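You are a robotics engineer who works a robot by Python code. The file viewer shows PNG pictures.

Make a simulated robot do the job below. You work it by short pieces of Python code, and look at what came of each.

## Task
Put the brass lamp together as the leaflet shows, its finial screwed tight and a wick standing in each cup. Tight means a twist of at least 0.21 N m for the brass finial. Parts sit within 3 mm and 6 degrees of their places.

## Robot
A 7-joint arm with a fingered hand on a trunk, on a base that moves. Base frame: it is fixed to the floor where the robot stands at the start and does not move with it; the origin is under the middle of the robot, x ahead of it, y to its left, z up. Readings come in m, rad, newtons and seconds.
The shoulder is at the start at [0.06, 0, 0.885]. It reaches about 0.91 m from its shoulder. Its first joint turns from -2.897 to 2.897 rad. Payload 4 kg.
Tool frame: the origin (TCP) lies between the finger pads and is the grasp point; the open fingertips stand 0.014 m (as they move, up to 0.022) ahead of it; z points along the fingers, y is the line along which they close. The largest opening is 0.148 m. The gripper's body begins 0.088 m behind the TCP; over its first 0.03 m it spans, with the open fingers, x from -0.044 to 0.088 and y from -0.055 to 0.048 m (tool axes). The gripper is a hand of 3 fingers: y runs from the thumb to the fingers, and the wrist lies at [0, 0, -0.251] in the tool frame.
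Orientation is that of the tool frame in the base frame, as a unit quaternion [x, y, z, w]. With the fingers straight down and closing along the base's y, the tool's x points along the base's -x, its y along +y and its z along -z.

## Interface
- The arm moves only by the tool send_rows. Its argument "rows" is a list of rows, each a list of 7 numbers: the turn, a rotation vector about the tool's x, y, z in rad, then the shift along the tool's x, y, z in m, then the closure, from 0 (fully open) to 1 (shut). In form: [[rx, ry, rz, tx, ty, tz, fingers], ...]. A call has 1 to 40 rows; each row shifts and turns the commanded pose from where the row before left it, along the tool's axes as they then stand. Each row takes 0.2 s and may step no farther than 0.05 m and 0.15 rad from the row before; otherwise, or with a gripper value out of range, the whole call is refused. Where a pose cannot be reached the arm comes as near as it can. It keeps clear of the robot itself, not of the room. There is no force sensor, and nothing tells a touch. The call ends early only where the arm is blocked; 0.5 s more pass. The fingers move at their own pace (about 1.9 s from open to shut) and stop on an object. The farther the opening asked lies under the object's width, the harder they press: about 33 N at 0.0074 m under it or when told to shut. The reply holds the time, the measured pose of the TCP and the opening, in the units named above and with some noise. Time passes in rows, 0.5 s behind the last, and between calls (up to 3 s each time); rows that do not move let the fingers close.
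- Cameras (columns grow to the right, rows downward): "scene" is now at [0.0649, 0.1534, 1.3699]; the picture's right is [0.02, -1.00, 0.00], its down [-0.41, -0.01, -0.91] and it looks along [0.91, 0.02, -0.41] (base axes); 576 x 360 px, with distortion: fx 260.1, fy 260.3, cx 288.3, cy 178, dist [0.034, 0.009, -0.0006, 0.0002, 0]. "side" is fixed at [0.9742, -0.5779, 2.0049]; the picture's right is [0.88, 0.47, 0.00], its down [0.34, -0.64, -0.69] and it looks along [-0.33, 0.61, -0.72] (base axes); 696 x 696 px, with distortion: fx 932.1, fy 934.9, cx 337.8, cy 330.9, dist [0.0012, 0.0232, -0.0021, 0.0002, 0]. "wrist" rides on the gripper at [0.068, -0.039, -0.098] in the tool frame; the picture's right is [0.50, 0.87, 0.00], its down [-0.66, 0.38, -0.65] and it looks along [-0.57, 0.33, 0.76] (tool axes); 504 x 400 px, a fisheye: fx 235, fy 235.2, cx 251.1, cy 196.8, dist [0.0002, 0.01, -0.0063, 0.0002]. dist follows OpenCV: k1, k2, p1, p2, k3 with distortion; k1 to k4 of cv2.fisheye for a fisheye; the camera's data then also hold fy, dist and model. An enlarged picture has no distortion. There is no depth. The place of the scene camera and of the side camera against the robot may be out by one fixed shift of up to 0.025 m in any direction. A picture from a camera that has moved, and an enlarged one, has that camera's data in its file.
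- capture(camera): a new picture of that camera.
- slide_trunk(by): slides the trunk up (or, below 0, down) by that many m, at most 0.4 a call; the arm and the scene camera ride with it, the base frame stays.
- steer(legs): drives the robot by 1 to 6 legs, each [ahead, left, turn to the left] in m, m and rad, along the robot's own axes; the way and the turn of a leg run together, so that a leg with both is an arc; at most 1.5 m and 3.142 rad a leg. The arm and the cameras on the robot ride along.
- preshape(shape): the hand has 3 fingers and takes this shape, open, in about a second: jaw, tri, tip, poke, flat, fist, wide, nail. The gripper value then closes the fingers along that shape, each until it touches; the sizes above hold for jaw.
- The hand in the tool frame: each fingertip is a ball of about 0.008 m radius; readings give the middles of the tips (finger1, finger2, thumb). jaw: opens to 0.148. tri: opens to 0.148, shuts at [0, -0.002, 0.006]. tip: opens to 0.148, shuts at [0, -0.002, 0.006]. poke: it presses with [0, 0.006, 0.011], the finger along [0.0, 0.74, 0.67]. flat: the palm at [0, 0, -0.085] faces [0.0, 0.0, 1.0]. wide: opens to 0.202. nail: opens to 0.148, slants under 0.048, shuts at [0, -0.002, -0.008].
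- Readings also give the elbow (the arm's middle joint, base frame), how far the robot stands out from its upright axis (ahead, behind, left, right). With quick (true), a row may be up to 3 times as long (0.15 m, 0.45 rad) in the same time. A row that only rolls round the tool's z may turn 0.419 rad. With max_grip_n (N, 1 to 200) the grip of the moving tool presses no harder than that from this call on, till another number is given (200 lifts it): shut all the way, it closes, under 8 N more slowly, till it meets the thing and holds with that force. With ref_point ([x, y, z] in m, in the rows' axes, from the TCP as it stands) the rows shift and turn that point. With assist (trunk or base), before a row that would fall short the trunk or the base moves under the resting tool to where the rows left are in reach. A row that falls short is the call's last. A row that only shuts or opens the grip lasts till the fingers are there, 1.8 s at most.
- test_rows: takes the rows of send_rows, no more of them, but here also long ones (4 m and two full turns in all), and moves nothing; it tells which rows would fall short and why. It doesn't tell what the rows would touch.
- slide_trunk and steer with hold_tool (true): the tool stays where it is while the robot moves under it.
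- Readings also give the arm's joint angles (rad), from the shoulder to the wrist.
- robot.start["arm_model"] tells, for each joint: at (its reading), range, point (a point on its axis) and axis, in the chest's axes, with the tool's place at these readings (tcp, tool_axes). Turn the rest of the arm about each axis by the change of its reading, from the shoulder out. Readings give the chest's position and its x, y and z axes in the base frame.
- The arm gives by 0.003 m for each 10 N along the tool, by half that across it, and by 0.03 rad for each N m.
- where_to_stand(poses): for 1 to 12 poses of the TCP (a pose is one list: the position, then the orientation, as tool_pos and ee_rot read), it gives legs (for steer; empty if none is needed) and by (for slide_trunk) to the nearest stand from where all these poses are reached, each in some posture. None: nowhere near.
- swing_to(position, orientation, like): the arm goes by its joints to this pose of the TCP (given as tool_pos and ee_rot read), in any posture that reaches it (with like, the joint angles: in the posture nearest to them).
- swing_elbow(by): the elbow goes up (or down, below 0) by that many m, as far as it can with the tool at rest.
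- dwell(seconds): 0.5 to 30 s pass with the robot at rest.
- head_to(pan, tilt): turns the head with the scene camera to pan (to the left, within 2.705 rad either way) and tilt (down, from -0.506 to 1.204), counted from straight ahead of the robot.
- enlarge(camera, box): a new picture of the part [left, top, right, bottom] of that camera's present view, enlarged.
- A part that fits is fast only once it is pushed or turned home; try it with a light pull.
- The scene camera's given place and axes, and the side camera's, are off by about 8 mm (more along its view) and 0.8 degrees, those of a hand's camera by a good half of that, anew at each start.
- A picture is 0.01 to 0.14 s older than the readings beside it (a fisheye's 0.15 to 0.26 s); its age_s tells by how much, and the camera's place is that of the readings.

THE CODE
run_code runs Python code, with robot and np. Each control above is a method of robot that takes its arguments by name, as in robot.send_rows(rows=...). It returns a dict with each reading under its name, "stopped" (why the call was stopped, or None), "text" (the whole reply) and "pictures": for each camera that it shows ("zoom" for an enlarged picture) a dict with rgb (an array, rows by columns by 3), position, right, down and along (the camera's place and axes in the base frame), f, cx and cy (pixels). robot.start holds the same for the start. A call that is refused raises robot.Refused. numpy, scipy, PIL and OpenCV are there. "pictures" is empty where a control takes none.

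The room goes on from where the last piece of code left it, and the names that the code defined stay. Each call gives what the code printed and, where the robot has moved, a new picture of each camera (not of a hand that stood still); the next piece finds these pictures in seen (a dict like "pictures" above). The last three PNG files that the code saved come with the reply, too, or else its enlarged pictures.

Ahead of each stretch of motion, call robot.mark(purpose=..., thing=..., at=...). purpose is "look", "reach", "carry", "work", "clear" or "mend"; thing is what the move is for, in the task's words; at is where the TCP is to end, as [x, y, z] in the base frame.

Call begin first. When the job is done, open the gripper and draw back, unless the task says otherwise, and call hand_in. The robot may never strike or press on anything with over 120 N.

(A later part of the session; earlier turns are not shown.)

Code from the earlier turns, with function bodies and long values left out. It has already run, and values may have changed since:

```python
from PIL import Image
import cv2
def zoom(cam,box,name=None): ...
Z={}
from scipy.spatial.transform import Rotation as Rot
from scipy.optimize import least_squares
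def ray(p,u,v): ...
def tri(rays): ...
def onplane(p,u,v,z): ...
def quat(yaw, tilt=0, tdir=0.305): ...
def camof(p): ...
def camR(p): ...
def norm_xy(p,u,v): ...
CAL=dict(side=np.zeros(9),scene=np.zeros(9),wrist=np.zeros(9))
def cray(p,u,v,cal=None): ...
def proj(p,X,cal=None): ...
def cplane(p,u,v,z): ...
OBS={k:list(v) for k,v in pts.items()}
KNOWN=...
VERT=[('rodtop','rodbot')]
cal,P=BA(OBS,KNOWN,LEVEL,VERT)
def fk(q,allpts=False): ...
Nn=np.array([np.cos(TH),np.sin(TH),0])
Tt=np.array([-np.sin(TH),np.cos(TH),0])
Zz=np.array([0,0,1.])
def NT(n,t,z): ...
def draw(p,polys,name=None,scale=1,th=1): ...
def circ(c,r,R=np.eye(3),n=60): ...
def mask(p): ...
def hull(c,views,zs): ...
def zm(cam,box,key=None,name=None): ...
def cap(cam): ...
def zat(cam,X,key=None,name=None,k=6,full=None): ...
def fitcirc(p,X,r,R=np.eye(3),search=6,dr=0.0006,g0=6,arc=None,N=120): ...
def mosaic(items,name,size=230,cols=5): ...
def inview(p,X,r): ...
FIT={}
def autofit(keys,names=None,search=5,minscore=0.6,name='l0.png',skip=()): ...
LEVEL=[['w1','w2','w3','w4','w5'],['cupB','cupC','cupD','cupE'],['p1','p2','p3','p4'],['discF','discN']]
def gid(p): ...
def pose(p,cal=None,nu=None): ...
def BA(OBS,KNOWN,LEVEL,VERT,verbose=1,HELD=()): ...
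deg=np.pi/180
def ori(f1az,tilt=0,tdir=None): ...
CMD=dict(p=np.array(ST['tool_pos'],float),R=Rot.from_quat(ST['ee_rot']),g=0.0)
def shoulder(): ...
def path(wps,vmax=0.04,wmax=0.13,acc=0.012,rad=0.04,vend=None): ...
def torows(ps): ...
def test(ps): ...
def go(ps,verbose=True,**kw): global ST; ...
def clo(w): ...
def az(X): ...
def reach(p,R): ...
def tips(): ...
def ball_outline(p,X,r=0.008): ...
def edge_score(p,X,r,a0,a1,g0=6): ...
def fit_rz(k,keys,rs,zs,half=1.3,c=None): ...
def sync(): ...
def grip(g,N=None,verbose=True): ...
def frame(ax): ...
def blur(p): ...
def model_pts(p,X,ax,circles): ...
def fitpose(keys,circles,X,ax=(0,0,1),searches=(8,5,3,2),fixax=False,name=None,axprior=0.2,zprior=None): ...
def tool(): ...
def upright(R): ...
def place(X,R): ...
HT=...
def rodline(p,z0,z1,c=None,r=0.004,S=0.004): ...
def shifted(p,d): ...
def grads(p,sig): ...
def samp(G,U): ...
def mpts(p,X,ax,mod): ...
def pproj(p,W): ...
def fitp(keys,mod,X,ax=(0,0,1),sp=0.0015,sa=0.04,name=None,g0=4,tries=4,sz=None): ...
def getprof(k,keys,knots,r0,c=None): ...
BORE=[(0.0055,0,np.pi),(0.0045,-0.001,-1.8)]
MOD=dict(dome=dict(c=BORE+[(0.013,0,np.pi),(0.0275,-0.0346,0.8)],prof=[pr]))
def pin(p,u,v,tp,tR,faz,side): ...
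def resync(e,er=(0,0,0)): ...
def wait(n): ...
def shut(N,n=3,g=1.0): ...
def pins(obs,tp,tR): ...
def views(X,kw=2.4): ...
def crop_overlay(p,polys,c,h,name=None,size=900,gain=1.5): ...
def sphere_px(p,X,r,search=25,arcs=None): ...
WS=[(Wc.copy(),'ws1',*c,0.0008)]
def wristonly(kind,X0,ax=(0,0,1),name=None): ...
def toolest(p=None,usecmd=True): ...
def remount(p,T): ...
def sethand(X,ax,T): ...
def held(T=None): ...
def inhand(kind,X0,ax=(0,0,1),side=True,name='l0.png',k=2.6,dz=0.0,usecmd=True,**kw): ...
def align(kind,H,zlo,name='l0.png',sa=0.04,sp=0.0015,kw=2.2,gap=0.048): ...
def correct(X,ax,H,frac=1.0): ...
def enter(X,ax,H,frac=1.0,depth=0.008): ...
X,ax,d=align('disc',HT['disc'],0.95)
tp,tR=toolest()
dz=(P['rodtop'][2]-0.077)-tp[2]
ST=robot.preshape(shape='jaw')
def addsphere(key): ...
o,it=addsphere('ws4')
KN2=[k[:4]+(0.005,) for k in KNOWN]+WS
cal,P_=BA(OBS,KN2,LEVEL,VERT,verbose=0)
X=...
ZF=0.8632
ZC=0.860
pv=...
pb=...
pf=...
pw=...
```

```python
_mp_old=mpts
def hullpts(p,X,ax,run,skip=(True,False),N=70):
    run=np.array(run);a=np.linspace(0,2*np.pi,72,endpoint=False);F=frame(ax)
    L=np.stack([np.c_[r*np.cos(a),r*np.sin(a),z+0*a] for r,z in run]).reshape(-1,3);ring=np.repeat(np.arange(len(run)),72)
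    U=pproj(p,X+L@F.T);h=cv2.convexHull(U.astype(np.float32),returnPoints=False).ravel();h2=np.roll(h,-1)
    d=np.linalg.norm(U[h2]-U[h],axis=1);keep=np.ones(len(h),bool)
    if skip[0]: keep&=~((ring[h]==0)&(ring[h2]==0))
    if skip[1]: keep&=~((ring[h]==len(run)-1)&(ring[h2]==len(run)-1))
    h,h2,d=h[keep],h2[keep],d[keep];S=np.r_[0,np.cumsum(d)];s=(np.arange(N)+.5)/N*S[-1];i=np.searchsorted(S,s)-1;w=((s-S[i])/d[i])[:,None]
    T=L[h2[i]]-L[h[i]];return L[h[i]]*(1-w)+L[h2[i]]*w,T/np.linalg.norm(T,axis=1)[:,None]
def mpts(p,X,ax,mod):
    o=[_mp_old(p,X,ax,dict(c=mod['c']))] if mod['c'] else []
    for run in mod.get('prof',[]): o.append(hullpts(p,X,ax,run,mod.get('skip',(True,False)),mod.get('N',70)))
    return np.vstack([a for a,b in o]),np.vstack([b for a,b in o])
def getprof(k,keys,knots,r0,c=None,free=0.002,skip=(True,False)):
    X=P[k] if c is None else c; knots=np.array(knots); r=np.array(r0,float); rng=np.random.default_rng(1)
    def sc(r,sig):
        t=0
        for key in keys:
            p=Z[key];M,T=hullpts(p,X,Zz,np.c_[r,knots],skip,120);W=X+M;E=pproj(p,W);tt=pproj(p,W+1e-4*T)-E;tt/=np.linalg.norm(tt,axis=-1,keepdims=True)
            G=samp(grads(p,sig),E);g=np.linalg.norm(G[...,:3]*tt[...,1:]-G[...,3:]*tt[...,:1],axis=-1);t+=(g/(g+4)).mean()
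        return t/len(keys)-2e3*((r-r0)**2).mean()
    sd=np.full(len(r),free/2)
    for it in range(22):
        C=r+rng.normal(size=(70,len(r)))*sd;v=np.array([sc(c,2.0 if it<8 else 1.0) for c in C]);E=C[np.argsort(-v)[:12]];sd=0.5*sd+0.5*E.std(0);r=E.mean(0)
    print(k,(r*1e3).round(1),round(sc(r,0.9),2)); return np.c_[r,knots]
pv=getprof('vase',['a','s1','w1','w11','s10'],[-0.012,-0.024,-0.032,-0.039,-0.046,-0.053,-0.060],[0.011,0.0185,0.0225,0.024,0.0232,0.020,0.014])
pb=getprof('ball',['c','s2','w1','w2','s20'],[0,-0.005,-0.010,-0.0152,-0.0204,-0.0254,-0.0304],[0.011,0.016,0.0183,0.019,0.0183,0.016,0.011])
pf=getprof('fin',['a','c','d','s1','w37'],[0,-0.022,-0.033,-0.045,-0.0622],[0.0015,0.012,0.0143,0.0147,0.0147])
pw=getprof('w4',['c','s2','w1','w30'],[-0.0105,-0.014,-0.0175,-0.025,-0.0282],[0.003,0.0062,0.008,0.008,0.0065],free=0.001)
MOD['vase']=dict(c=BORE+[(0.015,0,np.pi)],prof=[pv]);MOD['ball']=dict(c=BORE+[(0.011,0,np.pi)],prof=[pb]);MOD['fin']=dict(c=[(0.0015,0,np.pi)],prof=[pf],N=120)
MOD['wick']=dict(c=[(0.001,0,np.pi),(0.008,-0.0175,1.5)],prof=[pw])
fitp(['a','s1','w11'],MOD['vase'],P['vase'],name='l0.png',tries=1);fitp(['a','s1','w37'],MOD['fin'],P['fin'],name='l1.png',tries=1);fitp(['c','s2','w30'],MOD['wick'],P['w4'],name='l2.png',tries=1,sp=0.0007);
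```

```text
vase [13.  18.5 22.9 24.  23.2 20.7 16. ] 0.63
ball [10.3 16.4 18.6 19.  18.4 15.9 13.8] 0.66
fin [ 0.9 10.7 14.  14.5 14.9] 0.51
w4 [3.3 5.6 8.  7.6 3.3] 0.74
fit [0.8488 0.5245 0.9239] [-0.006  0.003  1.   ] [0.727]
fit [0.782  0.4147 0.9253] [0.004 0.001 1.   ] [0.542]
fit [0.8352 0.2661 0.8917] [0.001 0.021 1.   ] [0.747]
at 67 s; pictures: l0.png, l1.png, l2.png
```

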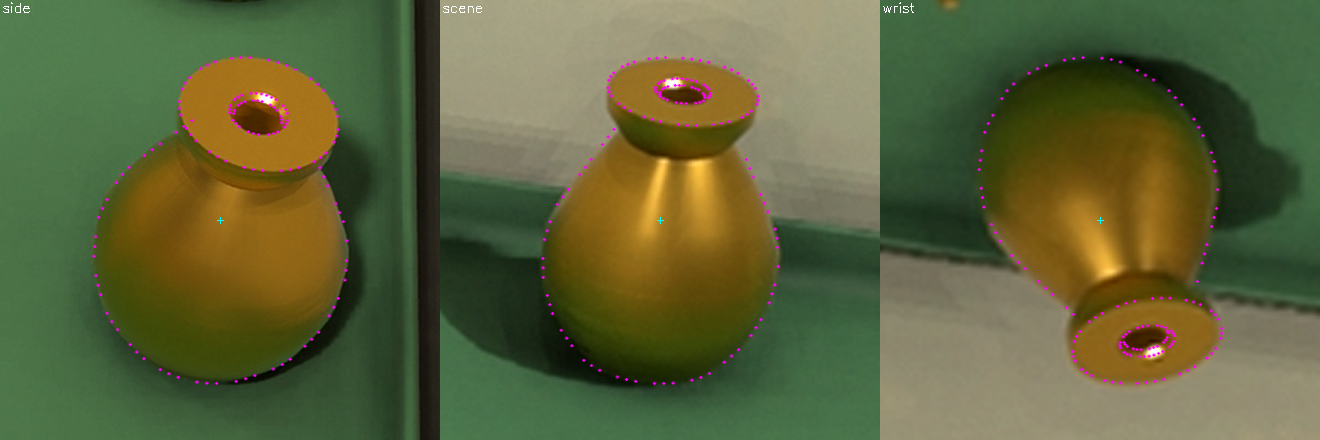

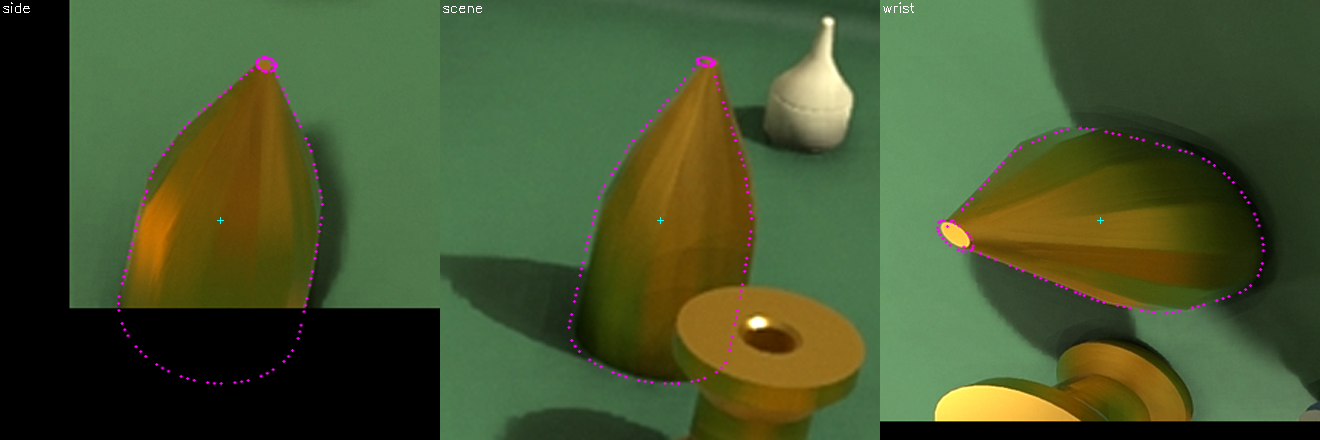

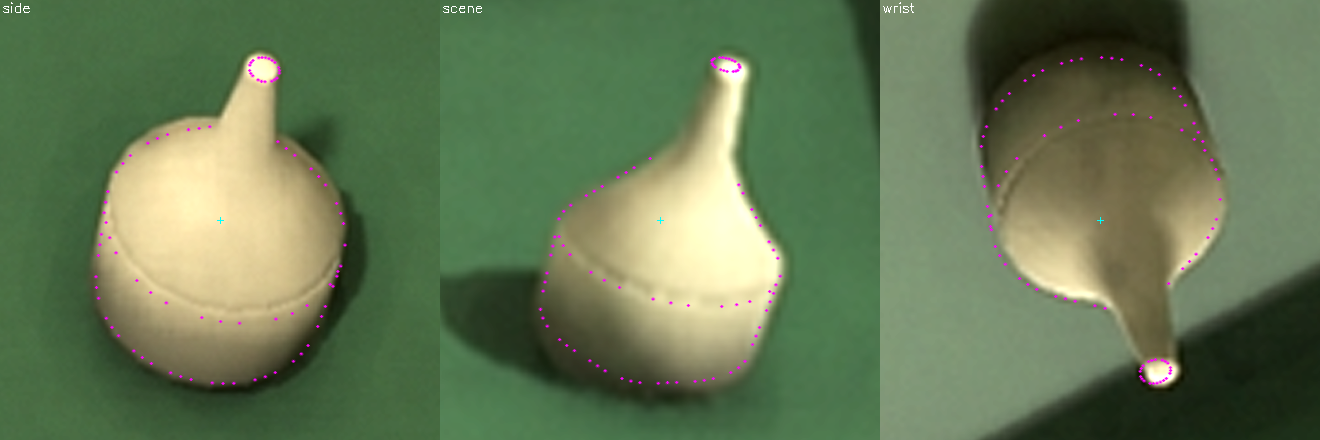

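```python
PROF=dict(vase=[(0.016,0),(0.0207,0.007),(0.0232,0.014),(0.024,0.021),(0.0229,0.028),(0.0185,0.036),(0.011,0.05),(0.015,0.056),(0.015,0.06)],
 ball=[(0.011,0),(0.0162,0.005),(0.0185,0.010),(0.019,0.0152),(0.0185,0.0204),(0.0162,0.0254),(0.011,0.0304)],
 fin=[(0.0147,0),(0.0145,0.017),(0.014,0.029),(0.0112,0.040),(0.0013,0.0622)],
 wick=[(0.007,0),(0.008,0.003),(0.008,0.012),(0.0023,0.0195),(0.001,0.0282)],
 cup=[(0.0117,0),(0.0117,0.008),(0.018,0.014),(0.021,0.021),(0.021,0.0293)],
 dish=[(0.012,0),(0.029,0.011),(0.029,0.0192)],spool=[(0.016,0),(0.016,0.0055),(0.010,0.012),(0.010,0.026),(0.016,0.033),(0.016,0.0383)],
 disc=[(0.012,0),(0.024,0.0024),(0.024,0.0078),(0.012,0.0102)],hub=[(0.0162,0),(0.0162,0.024),(0.014,0.0263)],pad=[(0.012,0),(0.012,0.0055),(0.0022,0.0056),(0.0022,0.0134)],
 dome=[(0.0277,0),(0.027,0.010),(0.025,0.0165),(0.017,0.0285),(0.013,0.032),(0.013,0.0345)])
def sd_rev(X,c,prof):
    pl=np.array([(0,prof[0][1])]+list(prof)+[(0,prof[-1][1])]);Q=np.c_[np.linalg.norm(X[:,:2]-c[:2],axis=1),X[:,2]-c[2]]
    A,B=pl[:-1],pl[1:];D=B-A;t=np.clip(((Q[:,None]-A)*D).sum(-1)/np.maximum((D*D).sum(-1),1e-12),0,1);d=np.linalg.norm(Q[:,None]-A-t[...,None]*D,axis=-1).min(1)
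    pr=np.array(prof);ins=(Q[:,1]>pr[0,1])&(Q[:,1]<pr[-1,1])&(Q[:,0]<np.interp(Q[:,1],pr[:,1],pr[:,0]));return np.where(ins,-d,d)
SK=dict(jaw=np.array([[0.008,0.006,0.026,-0.006,0.038,-0.036],[0.029,0.006,0.044,-0.009,0.054,-0.042],[0.0435,0.006,0.056,-0.012,0.062,-0.045],[0.082,0.006,0.080,-0.016,0.069,-0.047]]),
 nail=np.array([[0.008,-0.008,0.027,-0.013,0.048,-0.040],[0.0287,-0.0085,0.048,-0.013,0.063,-0.044],[0.0335,-0.006,0.052,-0.013,0.065,-0.044],[0.0365,-0.002,0.053,-0.0125,0.0646,-0.043],[0.0435,0.006,0.056,-0.012,0.062,-0.045],[0.082,0.006,0.080,-0.016,0.069,-0.047]]))
FAZ=dict(f1=30*deg,f2=150*deg,th=-90*deg)
def handpts(w,shape='jaw'):
    r=w/2+0.008;S=SK[shape];v=[np.interp(r,S[:,0],S[:,k]) for k in range(6)];ch=np.array([v[0:2],v[2:4],v[4:6],[0.033,-0.085]]);out=[];lab=[]
    for n,a in FAZ.items():
        for i in range(3):
            for u in np.linspace(0,1,6):
                q=ch[i]*(1-u)+ch[i+1]*u;out.append([q[0]*np.cos(a),q[0]*np.sin(a),q[1],0.008+0.002*u if i==0 else 0.0105]);lab.append(n+'.%d'%i)
    for z,s in [(-0.093,1),(-0.105,1),(-0.118,1),(-0.13,1)]:
        for x in np.linspace(-0.036,0.036,9):
            for y in np.linspace(-0.040,0.040,9):
                if z==-0.093 or abs(x)>0.035 or abs(y)>0.039: out.append([x,y,z,0.008]);lab.append('palm')
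    for z in np.arange(-0.14,-0.26,-0.02): out.append([0,0,z,0.038]);lab.append('wrist')
    for u in np.linspace(0,1,5): out.append([0.04+0.033*u,-0.023-0.019*u,-0.105,0.008+0.009*u]);lab.append('cam')
    return np.array(out),lab
KIND=dict(vase='vase',ball='ball',fin='fin',dish='dish',spool='spool',discF='disc',hub='hub',**{k:'wick' for k in['w1','w2','w3','w4','w5']},**{'cup'+k:'cup' for k in 'ABCDE'},**{'p%d'%i:'pad' for i in range(1,6)})
WORLD={k:(np.r_[P[k][:2],ZF],PROF[v]) for k,v in KIND.items()}
for i in range(1,6):
    for u in (0.3,0.42,0.54,0.66,0.78): WORLD['arm%d_%d'%(i,u*100)]=(np.r_[(P['hub']*(1-u)+P['p%d'%i]*u)[:2],ZF],[(0.0055,0),(0.0055,0.0055)])
WORLD['rod']=(P['rodbot'],[(0.004,0),(0.004,0.2415)]);WORLD['base']=(np.r_[P['rodbot'][:2],ZC],[(0.069,0),(0.069,0.006),(0.06,0.018),(0.03,0.036),(0.03,0.0398)])
WORLD['L_dome']=(P['rodbot'],PROF['dome']);WORLD['L_disc1']=(P['rodbot']+[0,0,0.0345],PROF['disc'])
def clear(p,R,w,shape='jaw',skip=(),top=4,floor=True):
    H,lab=handpts(w,shape);X=np.array(p)+R.apply(H[:,:3]);out={}
    for k,(c,pr) in WORLD.items():
        if k in skip or np.linalg.norm(X[:,:2]-c[:2],axis=1).min()>0.12: continue
        d=sd_rev(X,c,pr)-H[:,3];out[k]=(d.min(),lab[d.argmin()])
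    n,t=X@Nn,X@Tt
    d=1.0185-n-H[:,3];out['wall']=(d.min(),lab[d.argmin()])
    if floor: d=X[:,2]-ZF-H[:,3];out['floor']=(d.min(),lab[d.argmin()])
    a=np.abs(n-0.8235)-0.1785;b=np.abs(t-0.212)-0.227;e=np.where((a>0)&(b>0),np.hypot(a,b),np.abs(np.maximum(a,b)))
    d=np.hypot(np.maximum(e-0.002,0),np.maximum(X[:,2]-0.8755,0))-H[:,3];out['rim']=(d.min(),lab[d.argmin()])
    d=np.sqrt(np.maximum(n-0.628,0)**2+np.maximum(0.315-t,0)**2+np.maximum(X[:,2]-1.121,0)**2)-H[:,3];out['leaflet']=(d.min(),lab[d.argmin()])
    o=sorted(out.items(),key=lambda kv:kv[1][0])[:top];return [(k,round(float(v[0])*1e3,1),v[1]) for k,v in o]
def nest(kind,R,h,rb=0.007,zt=0.006):
    "tip-plane centre at height h over the part's foot: side shift and tip radius at which all three touch; contact slopes"
    E=R.apply([[np.cos(a),np.sin(a),0] for a in FAZ.values()])
    s=least_squares(lambda x:sd_rev(np.r_[x[:2],h]+E*x[2],np.zeros(3),PROF[kind])-rb,[0,0,0.03],x_scale=1e-3);C=np.r_[s.x[:2],h];B=C+E*s.x[2]
    g=np.stack([(sd_rev(B+d*1e-4,np.zeros(3),PROF[kind])-sd_rev(B-d*1e-4,np.zeros(3),PROF[kind]))/2e-4 for d in np.eye(3)],1)
    return C,s.x[2],B[:,2],np.degrees(np.arcsin(g@R.apply([0,0,-1]))),np.degrees(np.arcsin(g[:,2]))
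a=az(P['vase'])
for tl in (33,35):
  Rv=ori(a+60*deg,tl*deg,a)
  for h in (0.024,0.026,0.028,0.030):
    C,r,hb,sl,sw=nest('vase',Rv,h);G=WORLD['vase'][0]+C-Rv.apply([0,0,0.006])
    print(tl,h,(C*1e3).round(1),round(r*1e3,1),'ball h',(hb*1e3).round(1),'slope tool',sl.round(),'world',sw.round(),'reach',reach(G,Rv).round(3),clear(G,Rv,2*(r-0.008)+0.008))
```

```text
33 0.024 [-2.2 -1.2 24. ] 30.7 ball h [32.4 32.4  7.3] slope tool [13. 13. 13.] world [ 29.  29. -20.] reach 0.646 [('floor', -2.9, 'th.0'), ('vase', 2.9, 'f1.0'), ('p2', 11.7, 'th.1'), ('rim', 19.3, 'f2.0')]
33 0.026 [-3.4 -1.9 26. ] 30.1 ball h [34.2 34.2  9.6] slope tool [15. 15. 13.] world [ 29.  29. -20.] reach 0.644 [('floor', -0.6, 'th.0'), ('vase', 2.9, 'f1.0'), ('p2', 12.7, 'th.1'), ('rim', 21.7, 'f2.0')]
33 0.028 [-4.5 -2.5 28. ] 29.4 ball h [36. 36. 12.] slope tool [16. 16. 16.] world [ 29.  29. -17.] reach 0.643 [('floor', 1.8, 'th.0'), ('vase', 2.9, 'f2.0'), ('p2', 13.4, 'th.1'), ('rim', 24.2, 'f2.0')]
33 0.03 [-5.5 -3.  30. ] 28.7 ball h [37.8 37.8 14.4] slope tool [17. 17. 26.] world [29. 29. -7.] reach 0.642 [('vase', 2.6, 'th.0'), ('floor', 4.2, 'th.0'), ('p2', 14.5, 'th.1'), ('rim', 26.5, 'f2.0')]
35 0.024 [-2.5 -1.4 24. ] 30.6 ball h [32.8 32.8  6.4] slope tool [13. 13. 15.] world [ 29.  29. -20.] reach 0.638 [('floor', -3.9, 'th.0'), ('vase', 2.9, 'th.0'), ('p2', 10.3, 'th.1'), ('rim', 20.1, 'f2.0')]
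35 0.026 [-3.6 -2.  26. ] 30.0 ball h [34.6 34.6  8.8] slope tool [14. 14. 15.] world [ 29.  29. -20.] reach 0.637 [('floor', -1.5, 'th.0'), ('vase', 2.9, 'th.0'), ('p2', 11.1, 'th.1'), ('rim', 22.5, 'f2.0')]
35 0.028 [-4.9 -2.7 28. ] 29.4 ball h [36.4 36.4 11.1] slope tool [16. 16. 15.] world [ 29.  29. -20.] reach 0.635 [('floor', 0.9, 'th.0'), ('vase', 2.9, 'f1.0'), ('p2', 12.2, 'th.1'), ('rim', 25.0, 'f2.0')]
35 0.03 [-5.9 -3.3 30. ] 28.6 ball h [38.2 38.2 13.6] slope tool [17. 17. 28.] world [29. 29. -7.] reach 0.634 [('vase', 2.6, 'th.0'), ('floor', 3.3, 'th.0'), ('p2', 13.2, 'th.1'), ('rim', 27.4, 'f2.0')]
at 67 s; pictures: none, as the robot has not moved
```

```python
def check(ps,shape='jaw',skip=(),floor=True):
    worst={};w=0.148*(1-CMD['g'])
    for i,(p,R,g) in enumerate(ps):
        wt=0.148*(1-g); w=w+np.clip(wt-w,-0.015,0.015)
        for k,d,l in clear(p,R,max(w,0),shape,skip,floor=floor):
            if k not in worst or d<worst[k][0]: worst[k]=(d,l,i)
    print('rows',len(ps),'reach',round(max(reach(p,R) for p,R,g in ps),4),sorted(worst.items(),key=lambda kv:kv[1][0])[:5]); return min(v[0] for v in worst.values())
Rv=ori(a+60*deg,35*deg,a); C,r,hb,sl,sw=nest('vase',Rv,0.029); Gv=WORLD['vase'][0]+C-Rv.apply([0,0,0.006]); g=clo(0.054)
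ea=np.array([np.cos(a),np.sin(a),0]); up=Zz*np.cos(14*deg)-ea*np.sin(14*deg)
p0=CMD['p'].copy()
ps=path([(p0+[-0.012,0.03,0.03],CMD['R'],clo(0.12)),(np.array([0.74,0.2,1.07]),ori(30*deg,14*deg,a),clo(0.07)),(Gv+up*0.12,Rv,g),(Gv+up*0.035,Rv,g)],acc=0.009,rad=0.06)
check(ps); ps2=[(Gv+up*s,Rv,g) for s in np.linspace(0.035,0,8)]
print([clear(p,R,0.054,top=2) for p,R,_ in ps2]); r=test(ps+ps2)
```

```text
rows 21 reach 0.6248 [('vase', (12.1, 'f2.0', 20)), ('rod', (12.5, 'palm', 0)), ('p2', (32.3, 'th.1', 20)), ('floor', (34.9, 'th.0', 20)), ('wall', (38.2, 'f2.1', 20))]
[[('vase', 12.1, 'f2.0'), ('p2', 32.3, 'th.1')], [('vase', 9.4, 'f2.0'), ('p2', 29.0, 'th.1')], [('vase', 7.7, 'f2.0'), ('floor', 25.2, 'th.0')], [('vase', 7.5, 'f2.0'), ('floor', 20.3, 'th.0')], [('vase', 6.7, 'th.0'), ('floor', 15.5, 'th.0')], [('vase', 5.5, 'th.0'), ('floor', 10.6, 'th.0')], [('vase', 4.9, 'th.0'), ('floor', 5.8, 'th.0')], [('floor', 0.9, 'th.0'), ('vase', 4.7, 'th.0')]]
every row is in reach
fingertips at the last pose, as now bent (base frame): [[0.84, 0.598, 0.913], [0.905, 0.478, 0.913], [0.788, 0.491, 0.846]]
at 67 s; pictures: scene, wrist, side
```

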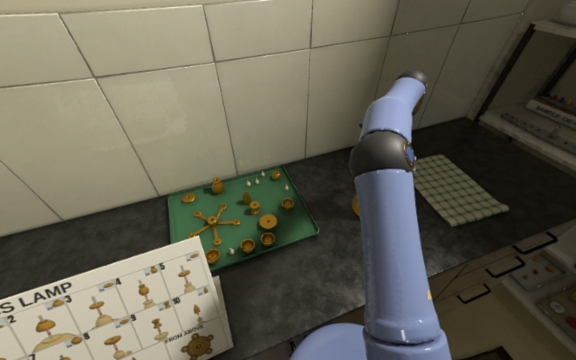

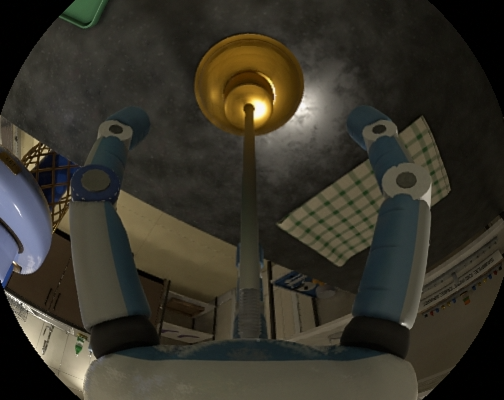

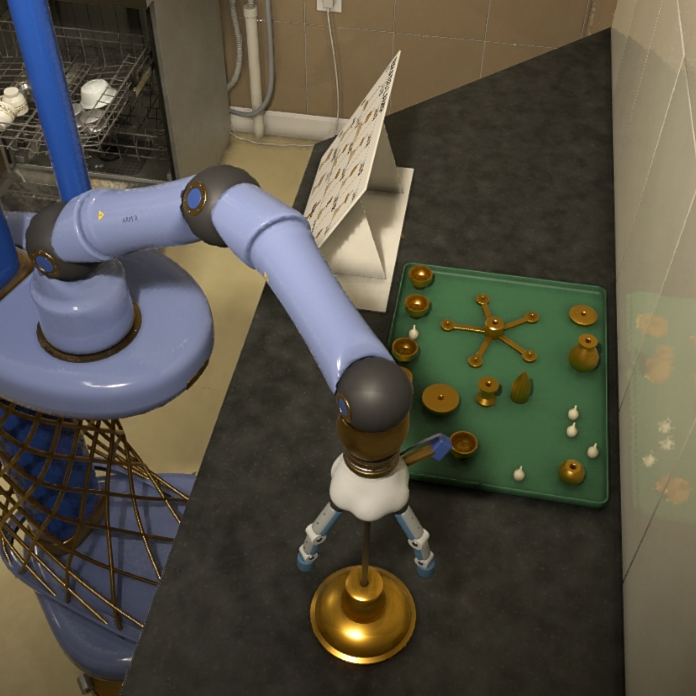

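```python
robot.mark(purpose="reach", thing="vase (step 4)", at=list(map(float,Gv)))
go(ps)
def locate(kind,X0,side=True,k=2.6,dz=0.0,name='l0.png',zfix=True):
    "where the part stands as the wrist camera, on the commanded pose, sees it"
    w=zat('wrist',X0-np.array([0,0,dz]),'vw',k=k); w=remount(w,(CMD['p']+[0,0,-0.0005],CMD['R']))
    X,ax=fitp([w],MOD[kind],X0,sa=1e-4,sz=0.0002 if zfix else None,tries=2,name=name)
    o,_=pose(w); X=o+(X-o)*(X0[2]-o[2])/(X[2]-o[2]) if zfix else X
    print('seen - map, mm',((X-X0)*1e3).round(1)); return X
X=locate('vase',P['vase'],dz=0.025,k=2.2)
zat('side',P['vase'],'t9','l1.png',k=5)
o,it=addsphere('ws5'); mosaic([it],'l2.png',size=400,cols=1)
```

```text
t 71.7 rows 21 pos [0.8362, 0.5163, 0.9301] err mm [ 3.3  0.  -1. ] mrad [-1.   2.6 -2.4] w 0.0546 tips [[0.03, 0.0164, 0.0061], [-0.0302, 0.0179, 0.006], [-0.0007, -0.0348, 0.0048]] q [-0.663, 1.183, -0.382, 0.892, 0.581, 0.531, -0.304] elbow [0.4236, 0.3301, 1.245] trunk [-0.583, 0.007]
fit [0.8508 0.5258 0.9192] [ 0.001 -0.001  1.   ] [0.688, 0.688]
seen - map, mm [-5.7  1.2  0. ]
sphere [0.8 3.5] 0.0372 0.41
at 72 s; pictures: scene, wrist, side, l0.png, l1.png, l2.png
```

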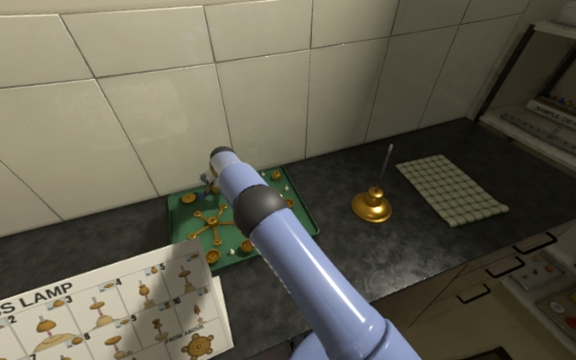

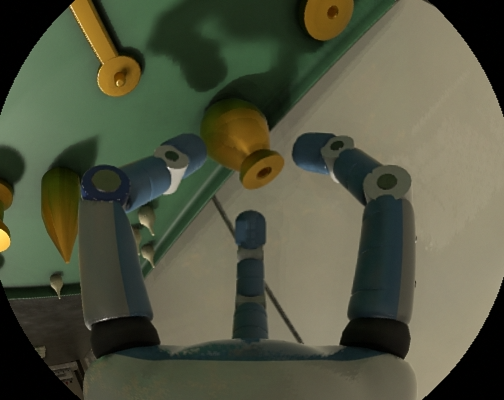

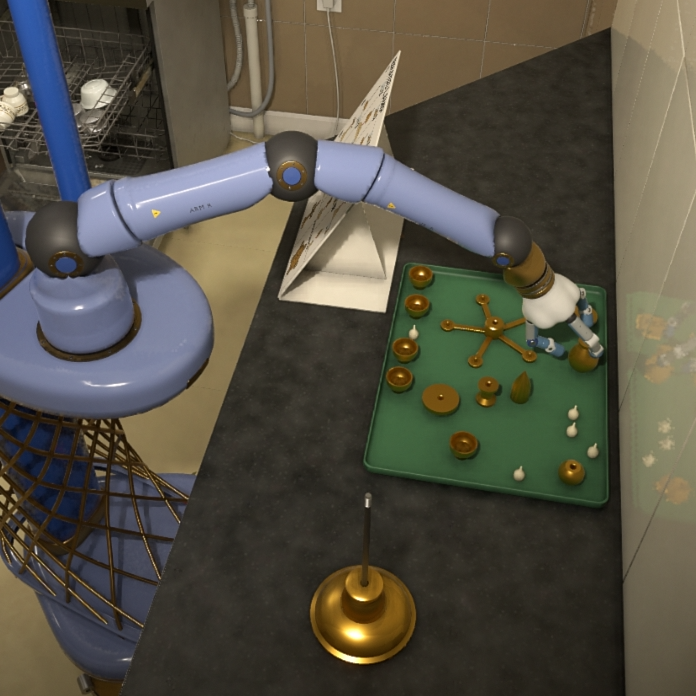

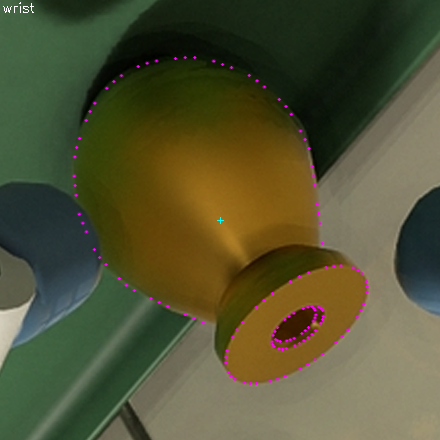

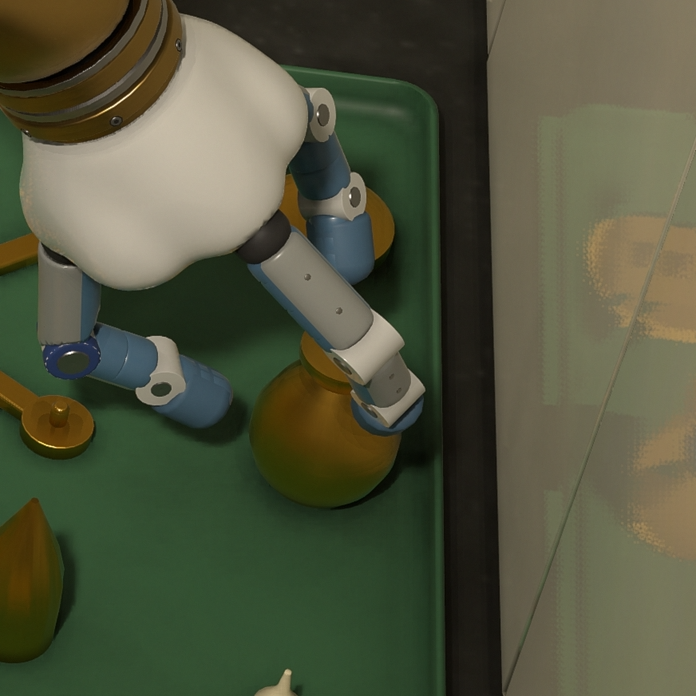

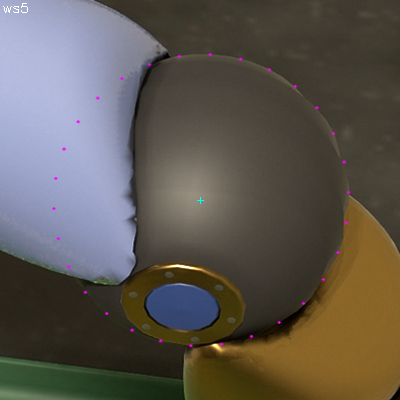

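```python
WS.append(o)
f=cap('wrist'); T=toolest(f,usecmd=False); print(T[0],np.array(ST['tool_pos']),fk(np.array(ST['joint angles']))[0]+ST['chest position'],CMD['p'])
for key,X,k in [('w50',P['vase'],4),('w51',P['p2'],5),('w52',P['discF'],5),('w53',P['fin'],5),('w54',P['w2'],4.5),('w55',P['spool'],5)]:
    Z[key]=remount(zat('wrist',X,k=k,full=f),T)
new=autofit(['w50','w55'],names=['vase','spool'],search=25,name='l0.png')
it=[]
for key,k in [('w51','p2'),('w52','discF'),('w53','fin'),('w54','w1'),('w54','w2'),('w54','w3'),('w53','w4')]:
    c=proj(Z[key],P[k]); print(key,k,c.round(1)); it.append(crop_overlay(Z[key],[(P[k],(255,0,255))],c,50,size=300))
it.append(it[0]*0); Image.fromarray(np.vstack([np.hstack(it[:4]),np.hstack(it[4:])])).save('l1.png')
```

```text
[0.83549826 0.5159165  0.93013566] [0.8362 0.5163 0.9301] [0.83480644 0.51560624 0.93021909] [0.83285959 0.51628514 0.93107526]
w51 p2 [318.1 317.3]
w52 discF [226.3 137.3]
w53 fin [264.8  76.1]
w54 w1 [361.4 143.5]
w54 w2 [302.9 211.5]
w54 w3 [356.2 247.9]
w53 w4 [235.7 134.4]
at 72 s; pictures: l0.png, l1.png
```

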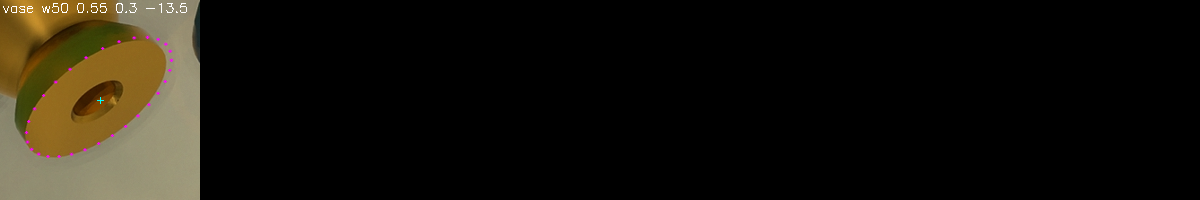

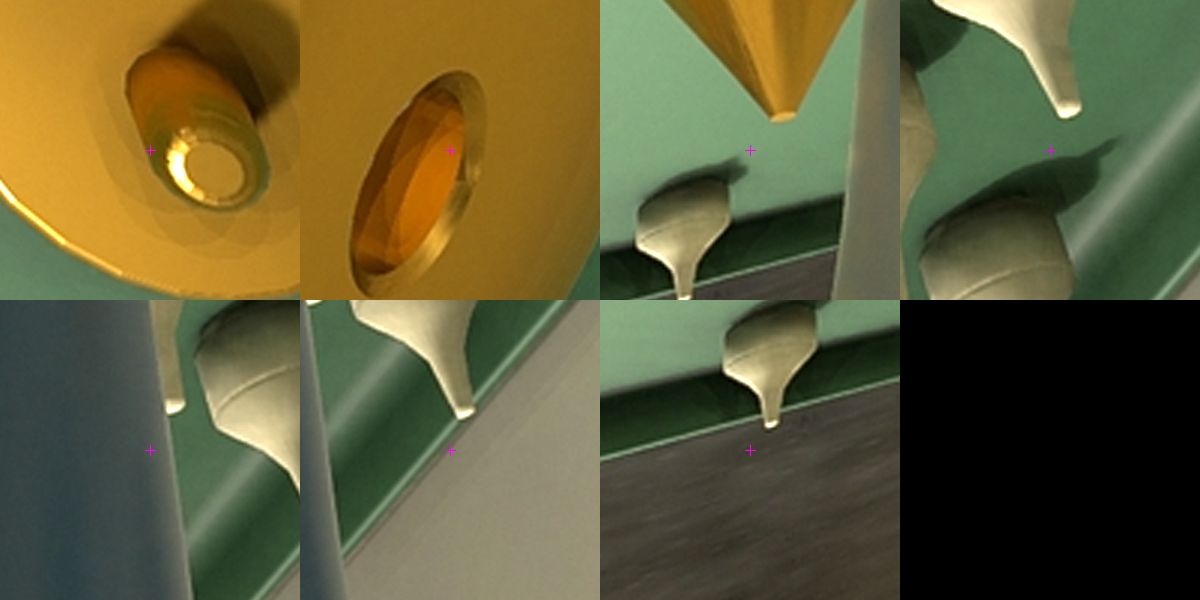

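```python
c,rr,s,E=fitcirc(Z['w50'],P['vase'],0.0146,search=20,dr=0.0006);print(c-proj(Z['w50'],P['vase']),rr,s)
OBS['vase'].append(('w50',*c))
for k,o_ in dict(p2=('w51',338.4,324.0),discF=('w52',216,148.3),fin=('w53',275.8,65.1),w1=('w54',367.7,130.2),w2=('w54',311.2,197.2),w3=('w54',361.2,235.6),w4=('w53',242.7,126.1)).items(): OBS[k].append(o_)
KN2=[k[:4]+(0.005,) for k in KNOWN]+WS
cal,P_=BA(OBS,KN2,LEVEL,VERT,verbose=1)
print({k:((P_[k]-P[k])*1e3).round(1).tolist() for k in ['dome','rodtop','rodbot','discN','vase','discF','cupB']})
for X,a_,u,v,_ in WS: print(a_,(proj(Z[a_],X,cal)-[u,v]).round(1))
```

```text
[ -3.5 -11.3] 0.014450000000000001 0.650512746794607
side [-1.2  5.1  3.1 -0.2 -3.2 -0.7 -4.2  6.1 11.6] [0.7 1.  1.  5.4 5.7 5.5]
scene [32.2 -9.8  2.8 -3.1  0.1 -2.8 -5.9 15.3 10. ] [1.3 1.5 1.3 1.8 3.9 3.4]
wrist [-4.1  0.5  2.9  1.  -0.4 -1.2 -0.  -0.  -0. ] [1.  1.  1.2 0.4 0.8 0.6]
('side', np.float64(0.974), np.float64(-0.578), np.float64(2.005)) [-0.  0.  0. -0.  0.  0.]
('scene', np.float64(0.037), np.float64(0.218), np.float64(1.348)) [ 0.2 -0.7  0.1 -0.   0.1 -0.1]
('wrist', np.float64(0.725), np.float64(0.533), np.float64(0.988)) [-1.4 -0.4 -1.2 -1.2 -0.   2.9]
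('wrist', np.float64(0.29), np.float64(-0.184), np.float64(1.232)) [ 0.3 -0.2  0.7  0.1 -0.1 -0.4]
('scene', np.float64(0.045), np.float64(0.143), np.float64(1.588)) [-0.   0.5 -0.  -0.2 -0.1  0.3]
('wrist', np.float64(0.292), np.float64(-0.185), np.float64(1.496)) [ 1.2  0.9  2.1 -0.4 -0.2 -0.4]
('wrist', np.float64(0.393), np.float64(-0.041), np.float64(1.495)) [-0.6 -0.5 -0.6  0.5  0.1  0.4]
('scene', np.float64(0.146), np.float64(0.285), np.float64(1.588)) [ 0.3  0.3 -0.2  0.2  0.  -0.1]
('wrist', np.float64(0.83), np.float64(0.404), np.float64(1.041)) [ 0.2 -0.4 -0.4 -0.1 -0.  -1.4]
('wrist', np.float64(0.728), np.float64(0.298), np.float64(1.007)) [-0.1  0.6 -0.1  0.1 -0.2 -0. ]
('scene', np.float64(0.065), np.float64(0.153), np.float64(1.37)) [-0.1 -0.2  0.2  0.   0.  -0. ]
discF [0.8184 0.6344 0.8733] [0.7 0.9 1. ] maxres 0.7
vase [0.8501 0.5259 0.9234] [0.6 0.7 0.9] maxres 1.0
spool [0.737  0.3842 0.9015] [0.4 0.5 0.9] maxres 0.7
dish [0.6766 0.3391 0.8823] [0.4 0.5 0.9] maxres 0.6
discN [0.6777 0.2399 0.8732] [0.4 0.5 1. ] maxres 0.8
dome [0.8276 0.3301 0.8975] [0.5 0.5 0.9] maxres 0.6
ball [0.9033 0.3005 0.8935] [0.5 0.5 0.9] maxres 1.1
fin [0.783  0.4151 0.9253] [0.5 0.6 0.9] maxres 1.1
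w1 [0.8717 0.415  0.8912] [0.6 0.6 0.9] maxres 0.6
w2 [0.8801 0.3816 0.8912] [0.6 0.6 0.9] maxres 0.9
w3 [0.9206 0.3583 0.8912] [0.6 0.6 0.9] maxres 0.7
w4 [0.836  0.2665 0.8913] [0.5 0.5 0.9] maxres 1.6
cupE [0.744  0.2675 0.8924] [0.4 0.4 0.9] maxres 0.5
cupD [0.6031 0.3407 0.8924] [0.4 0.5 0.9] maxres 0.7
hub [0.6941 0.5278 0.8894] [0.6 0.7 0.9] maxres 0.5
p1 [0.741  0.5893 0.8766] [0.7 0.9 1. ] maxres 0.6
p2 [0.7682 0.5023 0.8767] [0.6 0.6 0.9] maxres 1.8
p3 [0.6924 0.4497 0.8767] [0.6 0.7 1. ] maxres 1.0
p4 [0.619  0.5047 0.8766] [0.6 0.7 1. ] maxres 1.2
w5 [0.5776 0.4562 0.8912] [0.6 0.7 0.9] maxres 0.2
cupC [0.5844 0.4033 0.8923] [0.4 0.6 0.9] maxres 0.5
cupB [0.5588 0.5066 0.8923] [0.5 0.7 0.9] maxres 0.3
rodtop [ 0.7279 -0.036   1.142 ] [0.4 0.3 0.7] maxres 0.6
rodbot [ 0.728  -0.0361  0.8997] [0.4 0.3 0.9] maxres 0.7
{'dome': [1.0, 0.4, -0.1], 'rodtop': [0.2, -0.4, 0.4], 'rodbot': [0.2, -0.4, -0.2], 'discN': [0.5, 0.4, -0.2], 'vase': [1.3, 0.8, 0.0], 'discF': [1.4, 1.4, -0.2], 'cupB': [0.6, 1.2, -0.1]}
ws1 [-0.4 -1.5]
ws3 [-4.9  1.7]
ws4 [1.5 3.3]
ws5 [-5.1 -1.3]
at 72 s; pictures: none, as the robot has not moved
```

```python
go(wait(1))
f=cap('wrist'); T=toolest(f,usecmd=False); print(T[0],fk(np.array(ST['joint angles']))[0]+ST['chest position'],CMD['p'])
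for key,X,k in [('w50',P['vase'],4),('w51',P['p2'],5),('w52',P['discF'],5),('w53',P['fin'],5),('w54',P['w2'],4.5)]:
    Z[key]=remount(zat('wrist',X,k=k,full=f),T)
c,rr,s,E=fitcirc(Z['w50'],P['vase'],0.0149,search=20,dr=0.0006);print(c,c-proj(Z['w50'],P['vase']),rr,s);cv_=c
it=[];PK={}
for key,k in [('w51','p2'),('w52','discF'),('w53','fin'),('w54','w1'),('w54','w2'),('w54','w3'),('w53','w4')]:
    c=proj(Z[key],P[k]); PK[k]=(key,c); it.append(crop_overlay(Z[key],[(P[k],(255,0,255))],c,50,size=300))
it.append(it[0]*0); Image.fromarray(np.vstack([np.hstack(it[:4]),np.hstack(it[4:])])).save('l1.png')
o,it=addsphere('ws5')
```

```text
t 72.0 rows 1 pos [0.8361, 0.5161, 0.9303] err mm [ 3.2 -0.2 -0.8] mrad [-1.   2.6 -2.4] w 0.0546 tips [[0.03, 0.0164, 0.0061], [-0.0302, 0.0179, 0.006], [-0.0007, -0.0348, 0.0048]] q [-0.663, 1.182, -0.382, 0.895, 0.581, 0.529, -0.304] elbow [0.4236, 0.3301, 1.245] trunk [-0.583, 0.007]
[0.83535878 0.51578059 0.93035162] [0.83471081 0.51494067 0.92999389] [0.83285959 0.51628514 0.93107526]
[249.25414836 259.53923049] [ 7.8 -1.4] 0.0147 0.750776313004414
sphere [0.3 3.9] 0.0372 0.4
at 72 s; pictures: scene, wrist, side, l1.png
```

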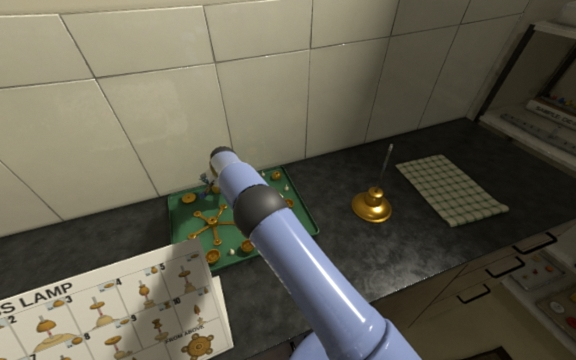

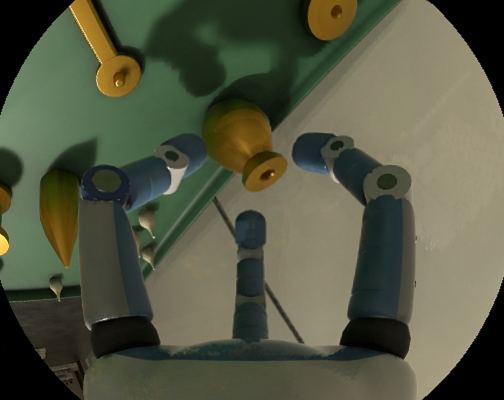

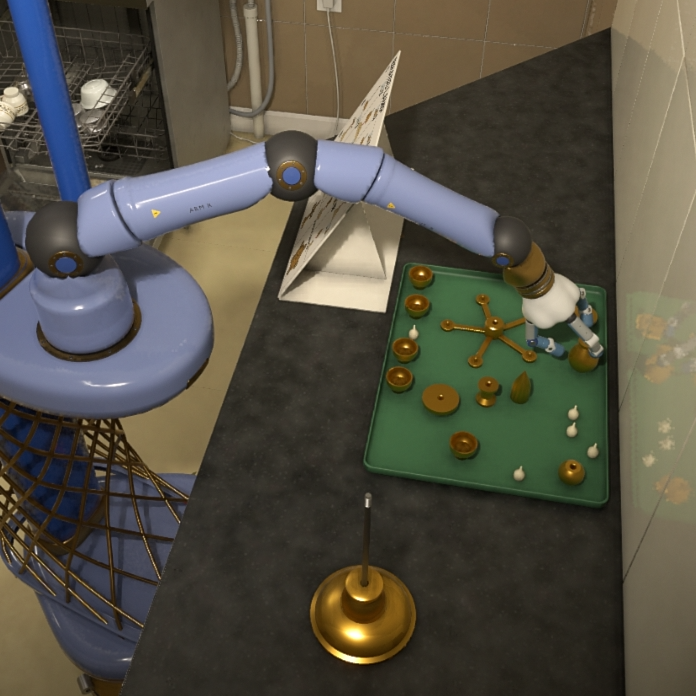

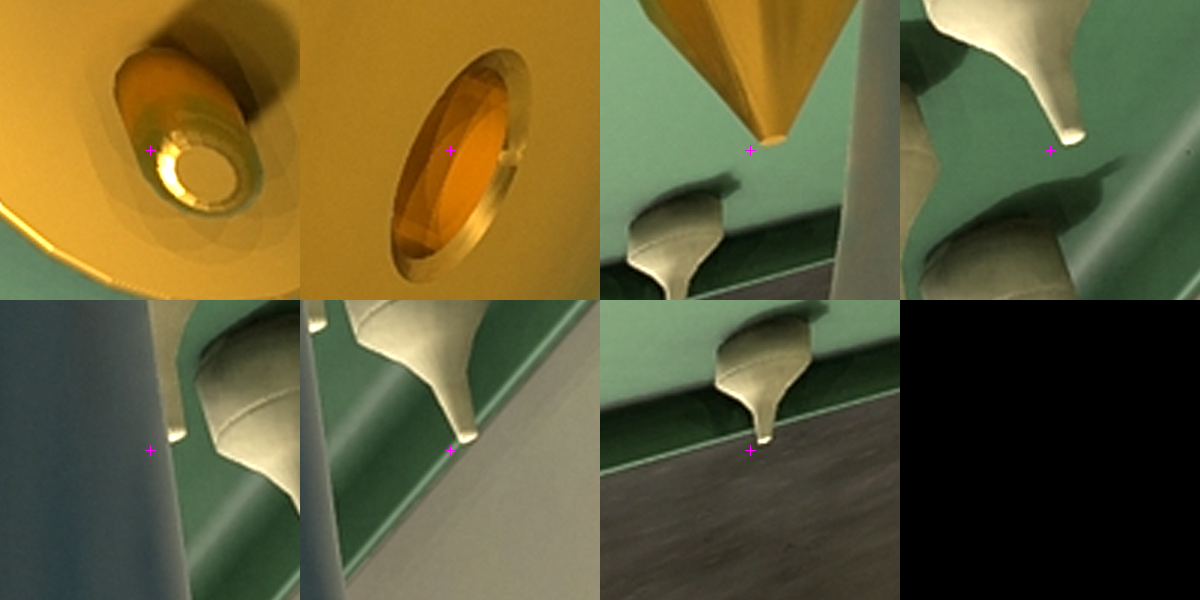

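```python
WS[-1]=o
OBS['vase'][-1]=('w50',*cv_)
for k,(u,v) in dict(p2=(208,175),discF=(161,165),fin=(174,139),w1=(173,136),w2=(177,136),w3=(168,137),w4=(165,140)).items():
    key,c=PK[k]; OBS[k][-1]=(key,c[0]+(u-150)/3,c[1]+(v-150)/3)
for key,dz in [('w30',0.002),('w31',0.002),('w32',0.002),('w42',0.002),('w43',0.002),('w44',0.002)]:
    Z[key]['position']=np.array(Z[key]['position'])+[0,0,dz]
KN2=[k[:4]+(0.005,) for k in KNOWN]+WS
cal,P_=BA(OBS,KN2,LEVEL,VERT,verbose=1)
print({k:((P_[k]-P[k])*1e3).round(1).tolist() for k in ['dome','rodtop','rodbot','discN','vase','discF','cupB']})
for X,a_,u,v,_ in WS: print(a_,(proj(Z[a_],X,cal)-[u,v]).round(1))
```

```text
side [-0.6  4.9  2.1 -0.2 -3.1 -0.4 -4.2  6.5 10.5] [0.7 0.9 0.9 5.4 5.7 5.5]
scene [ 32.4 -10.9   2.6  -3.   -0.3  -2.6  -6.   14.5   9.6] [1.3 1.4 1.2 1.8 3.9 3.3]
wrist [-4.5  1.7  2.7  0.4 -0.7 -0.4 -0.  -0.  -0. ] [1.  1.  1.1 0.4 0.8 0.6]
('side', np.float64(0.974), np.float64(-0.578), np.float64(2.005)) [-0.  0.  0. -0.  0.  0.]
('scene', np.float64(0.037), np.float64(0.218), np.float64(1.348)) [ 0.5 -0.5  0.  -0.   0.  -0. ]
('wrist', np.float64(0.725), np.float64(0.533), np.float64(0.988)) [-1.  -0.6 -0.8 -0.9 -0.4  1.1]
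('wrist', np.float64(0.29), np.float64(-0.184), np.float64(1.232)) [-0.3 -0.1  0.4  0.2  0.1 -0.2]
('scene', np.float64(0.045), np.float64(0.143), np.float64(1.588)) [-0.1  0.3  0.  -0.1 -0.1  0.2]
('wrist', np.float64(0.292), np.float64(-0.185), np.float64(1.496)) [ 0.9  0.9  1.9 -0.3 -0.1 -0.2]
('wrist', np.float64(0.393), np.float64(-0.041), np.float64(1.495)) [-0.7 -0.3 -0.8  0.4  0.1  0.7]
('scene', np.float64(0.146), np.float64(0.285), np.float64(1.588)) [ 0.1  0.2 -0.1  0.1  0.  -0.1]
('wrist', np.float64(0.83), np.float64(0.404), np.float64(1.043)) [ 0.6 -0.7 -0.7 -0.2  0.2 -2. ]
('wrist', np.float64(0.728), np.float64(0.298), np.float64(1.009)) [ 0.2  1.   0.4  0.4 -0.3 -0.3]
('scene', np.float64(0.065), np.float64(0.153), np.float64(1.37)) [-0.1 -0.2  0.2  0.   0.  -0.1]
discF [0.8176 0.6343 0.8739] [0.7 0.9 1. ] maxres 0.9
vase [0.8494 0.5259 0.9241] [0.6 0.7 0.9] maxres 1.0
spool [0.7366 0.3842 0.9022] [0.4 0.5 0.9] maxres 0.7
dish [0.6763 0.3391 0.883 ] [0.4 0.5 0.9] maxres 0.4
discN [0.6775 0.2399 0.8738] [0.4 0.5 1. ] maxres 0.8
dome [0.8271 0.3303 0.8982] [0.4 0.5 0.9] maxres 0.7
ball [0.9027 0.3008 0.8942] [0.5 0.5 0.9] maxres 1.0
fin [0.7824 0.4151 0.926 ] [0.5 0.6 0.9] maxres 1.2
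w1 [0.8711 0.415  0.8919] [0.5 0.6 0.9] maxres 0.7
w2 [0.8795 0.3817 0.892 ] [0.5 0.6 0.9] maxres 0.8
w3 [0.9199 0.3584 0.8919] [0.5 0.6 0.9] maxres 0.7
w4 [0.8356 0.2667 0.892 ] [0.4 0.5 0.9] maxres 1.4
cupE [0.7436 0.2676 0.893 ] [0.4 0.4 0.9] maxres 0.4
cupD [0.6028 0.3407 0.893 ] [0.4 0.5 0.9] maxres 0.7
hub [0.6936 0.5276 0.8902] [0.5 0.7 0.9] maxres 0.5
p1 [0.7404 0.5892 0.8774] [0.6 0.9 1. ] maxres 0.5
p2 [0.7676 0.5023 0.8775] [0.5 0.7 0.9] maxres 1.8
p3 [0.6919 0.4496 0.8774] [0.5 0.7 1. ] maxres 1.1
p4 [0.6186 0.5045 0.8774] [0.6 0.7 1. ] maxres 1.2
w5 [0.5773 0.4559 0.8919] [0.5 0.7 0.9] maxres 0.3
cupC [0.5841 0.4032 0.893 ] [0.4 0.5 0.9] maxres 0.4
cupB [0.5585 0.5063 0.893 ] [0.5 0.7 0.9] maxres 0.2
rodtop [ 0.7278 -0.0357  1.142 ] [0.4 0.3 0.7] maxres 0.7
rodbot [ 0.728  -0.0356  0.9   ] [0.4 0.3 0.9] maxres 0.7
{'dome': [0.5, 0.5, 0.6], 'rodtop': [0.1, -0.1, 0.4], 'rodbot': [0.2, 0.1, 0.2], 'discN': [0.3, 0.5, 0.4], 'vase': [0.7, 0.8, 0.8], 'discF': [0.6, 1.4, 0.4], 'cupB': [0.3, 0.9, 0.6]}
ws1 [ 0.1 -1.8]
ws3 [-3.6  2.8]
ws4 [1.8 3.8]
ws5 [-2.7 -0.5]
at 72 s; pictures: none, as the robot has not moved
```

```python
for key in ['w30','w31','w32']: Z[key]['position']=np.array(Z[key]['position'])-[0,0,0.002]
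cal,P_=BA(OBS,KN2,LEVEL,VERT,verbose=0); CAL.update(cal); P.update(P_)
P['cupA']=cplane(Z['e'],*FIT[('cupA','e')][0],P['cupB'][2]);P['p5']=cplane(Z['d'],318,66,P['p1'][2])
ZF=P['vase'][2]-0.0601; print(ZF,P['vase'],P['rodtop'])
for k,v in KIND.items(): WORLD[k]=(np.r_[P[k][:2],ZF],PROF[v])
def fuse():
    "bring my book-kept command in line with the readings (free air only)"
    f=cap('wrist'); T=toolest(f,usecmd=False); p=(2*T[0]+fk(np.array(ST['joint angles']))[0]+ST['chest position'])/3
    e=p-CMD['p']; er=(T[1]*CMD['R'].inv()).as_rotvec(); resync(e*0.85,er*0.6); print('resync',(e*1e3).round(1),(er*1e3).round(1))
def move(wps,rest=1,**kw):
    gk={k:kw.pop(k) for k in ['max_grip_n'] if k in kw}; ps=path(wps,**kw); return go(ps+[ps[-1]]*rest,**gk)
fuse()
X=locate('vase',P['vase'],dz=0.025,k=2.2,zfix=False)
Gv=WORLD['vase'][0]+C-Rv.apply([0,0,0.006])
move([(Gv,Rv,g)],vmax=0.012,acc=0.005,rest=0)
shut(28,n=4)
X,ax=inhand('vase',P['vase'],dz=0.025,k=2.2,usecmd=False)
```

```text
0.8637799977463435 [0.84939071 0.52604305 0.92388   ] [ 0.72781389 -0.03576869  1.14194697]
resync [ 2.3 -0.8 -0.8] [-1.2  1.6 -1.9]
fit [0.8504 0.5263 0.9221] [-0.001 -0.     1.   ] [0.703, 0.703]
seen - map, mm [ 1.   0.3 -1.8]
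t 73.3 rows 5 pos [0.8413, 0.52, 0.8969] err mm [ 0.4 -1.3 -0.8] mrad [-3.1  1.7 -4.2] w 0.0546 tips [[0.03, 0.0164, 0.0061], [-0.0302, 0.0179, 0.006], [-0.0007, -0.0348, 0.0048]] q [-0.651, 1.274, -0.379, 0.805, 0.579, 0.522, -0.279] elbow [0.4363, 0.3317, 1.2144] trunk [-0.583, 0.007]
t 75.4 rows 4 pos [0.8411, 0.5199, 0.8972] err mm [ 0.2 -1.4 -0.5] mrad [-2.   1.  -2.9] w 0.0393 tips [[0.023, 0.0128, 0.0062], [-0.0235, 0.0136, 0.0053], [0.0002, -0.0251, 0.006]] q [-0.651, 1.272, -0.379, 0.806, 0.579, 0.52, -0.281] elbow [0.4363, 0.3317, 1.2144] trunk [-0.583, 0.007]
fit [0.8496 0.5262 0.9235] [-0.002 -0.001  1.   ] [0.575, 0.575, 0.575, 0.575]
in hand [ 0.0004  0.0229 -0.0149] [-0.001  0.571 -0.821]
at 75 s; pictures: scene, wrist, side, l0.png
```

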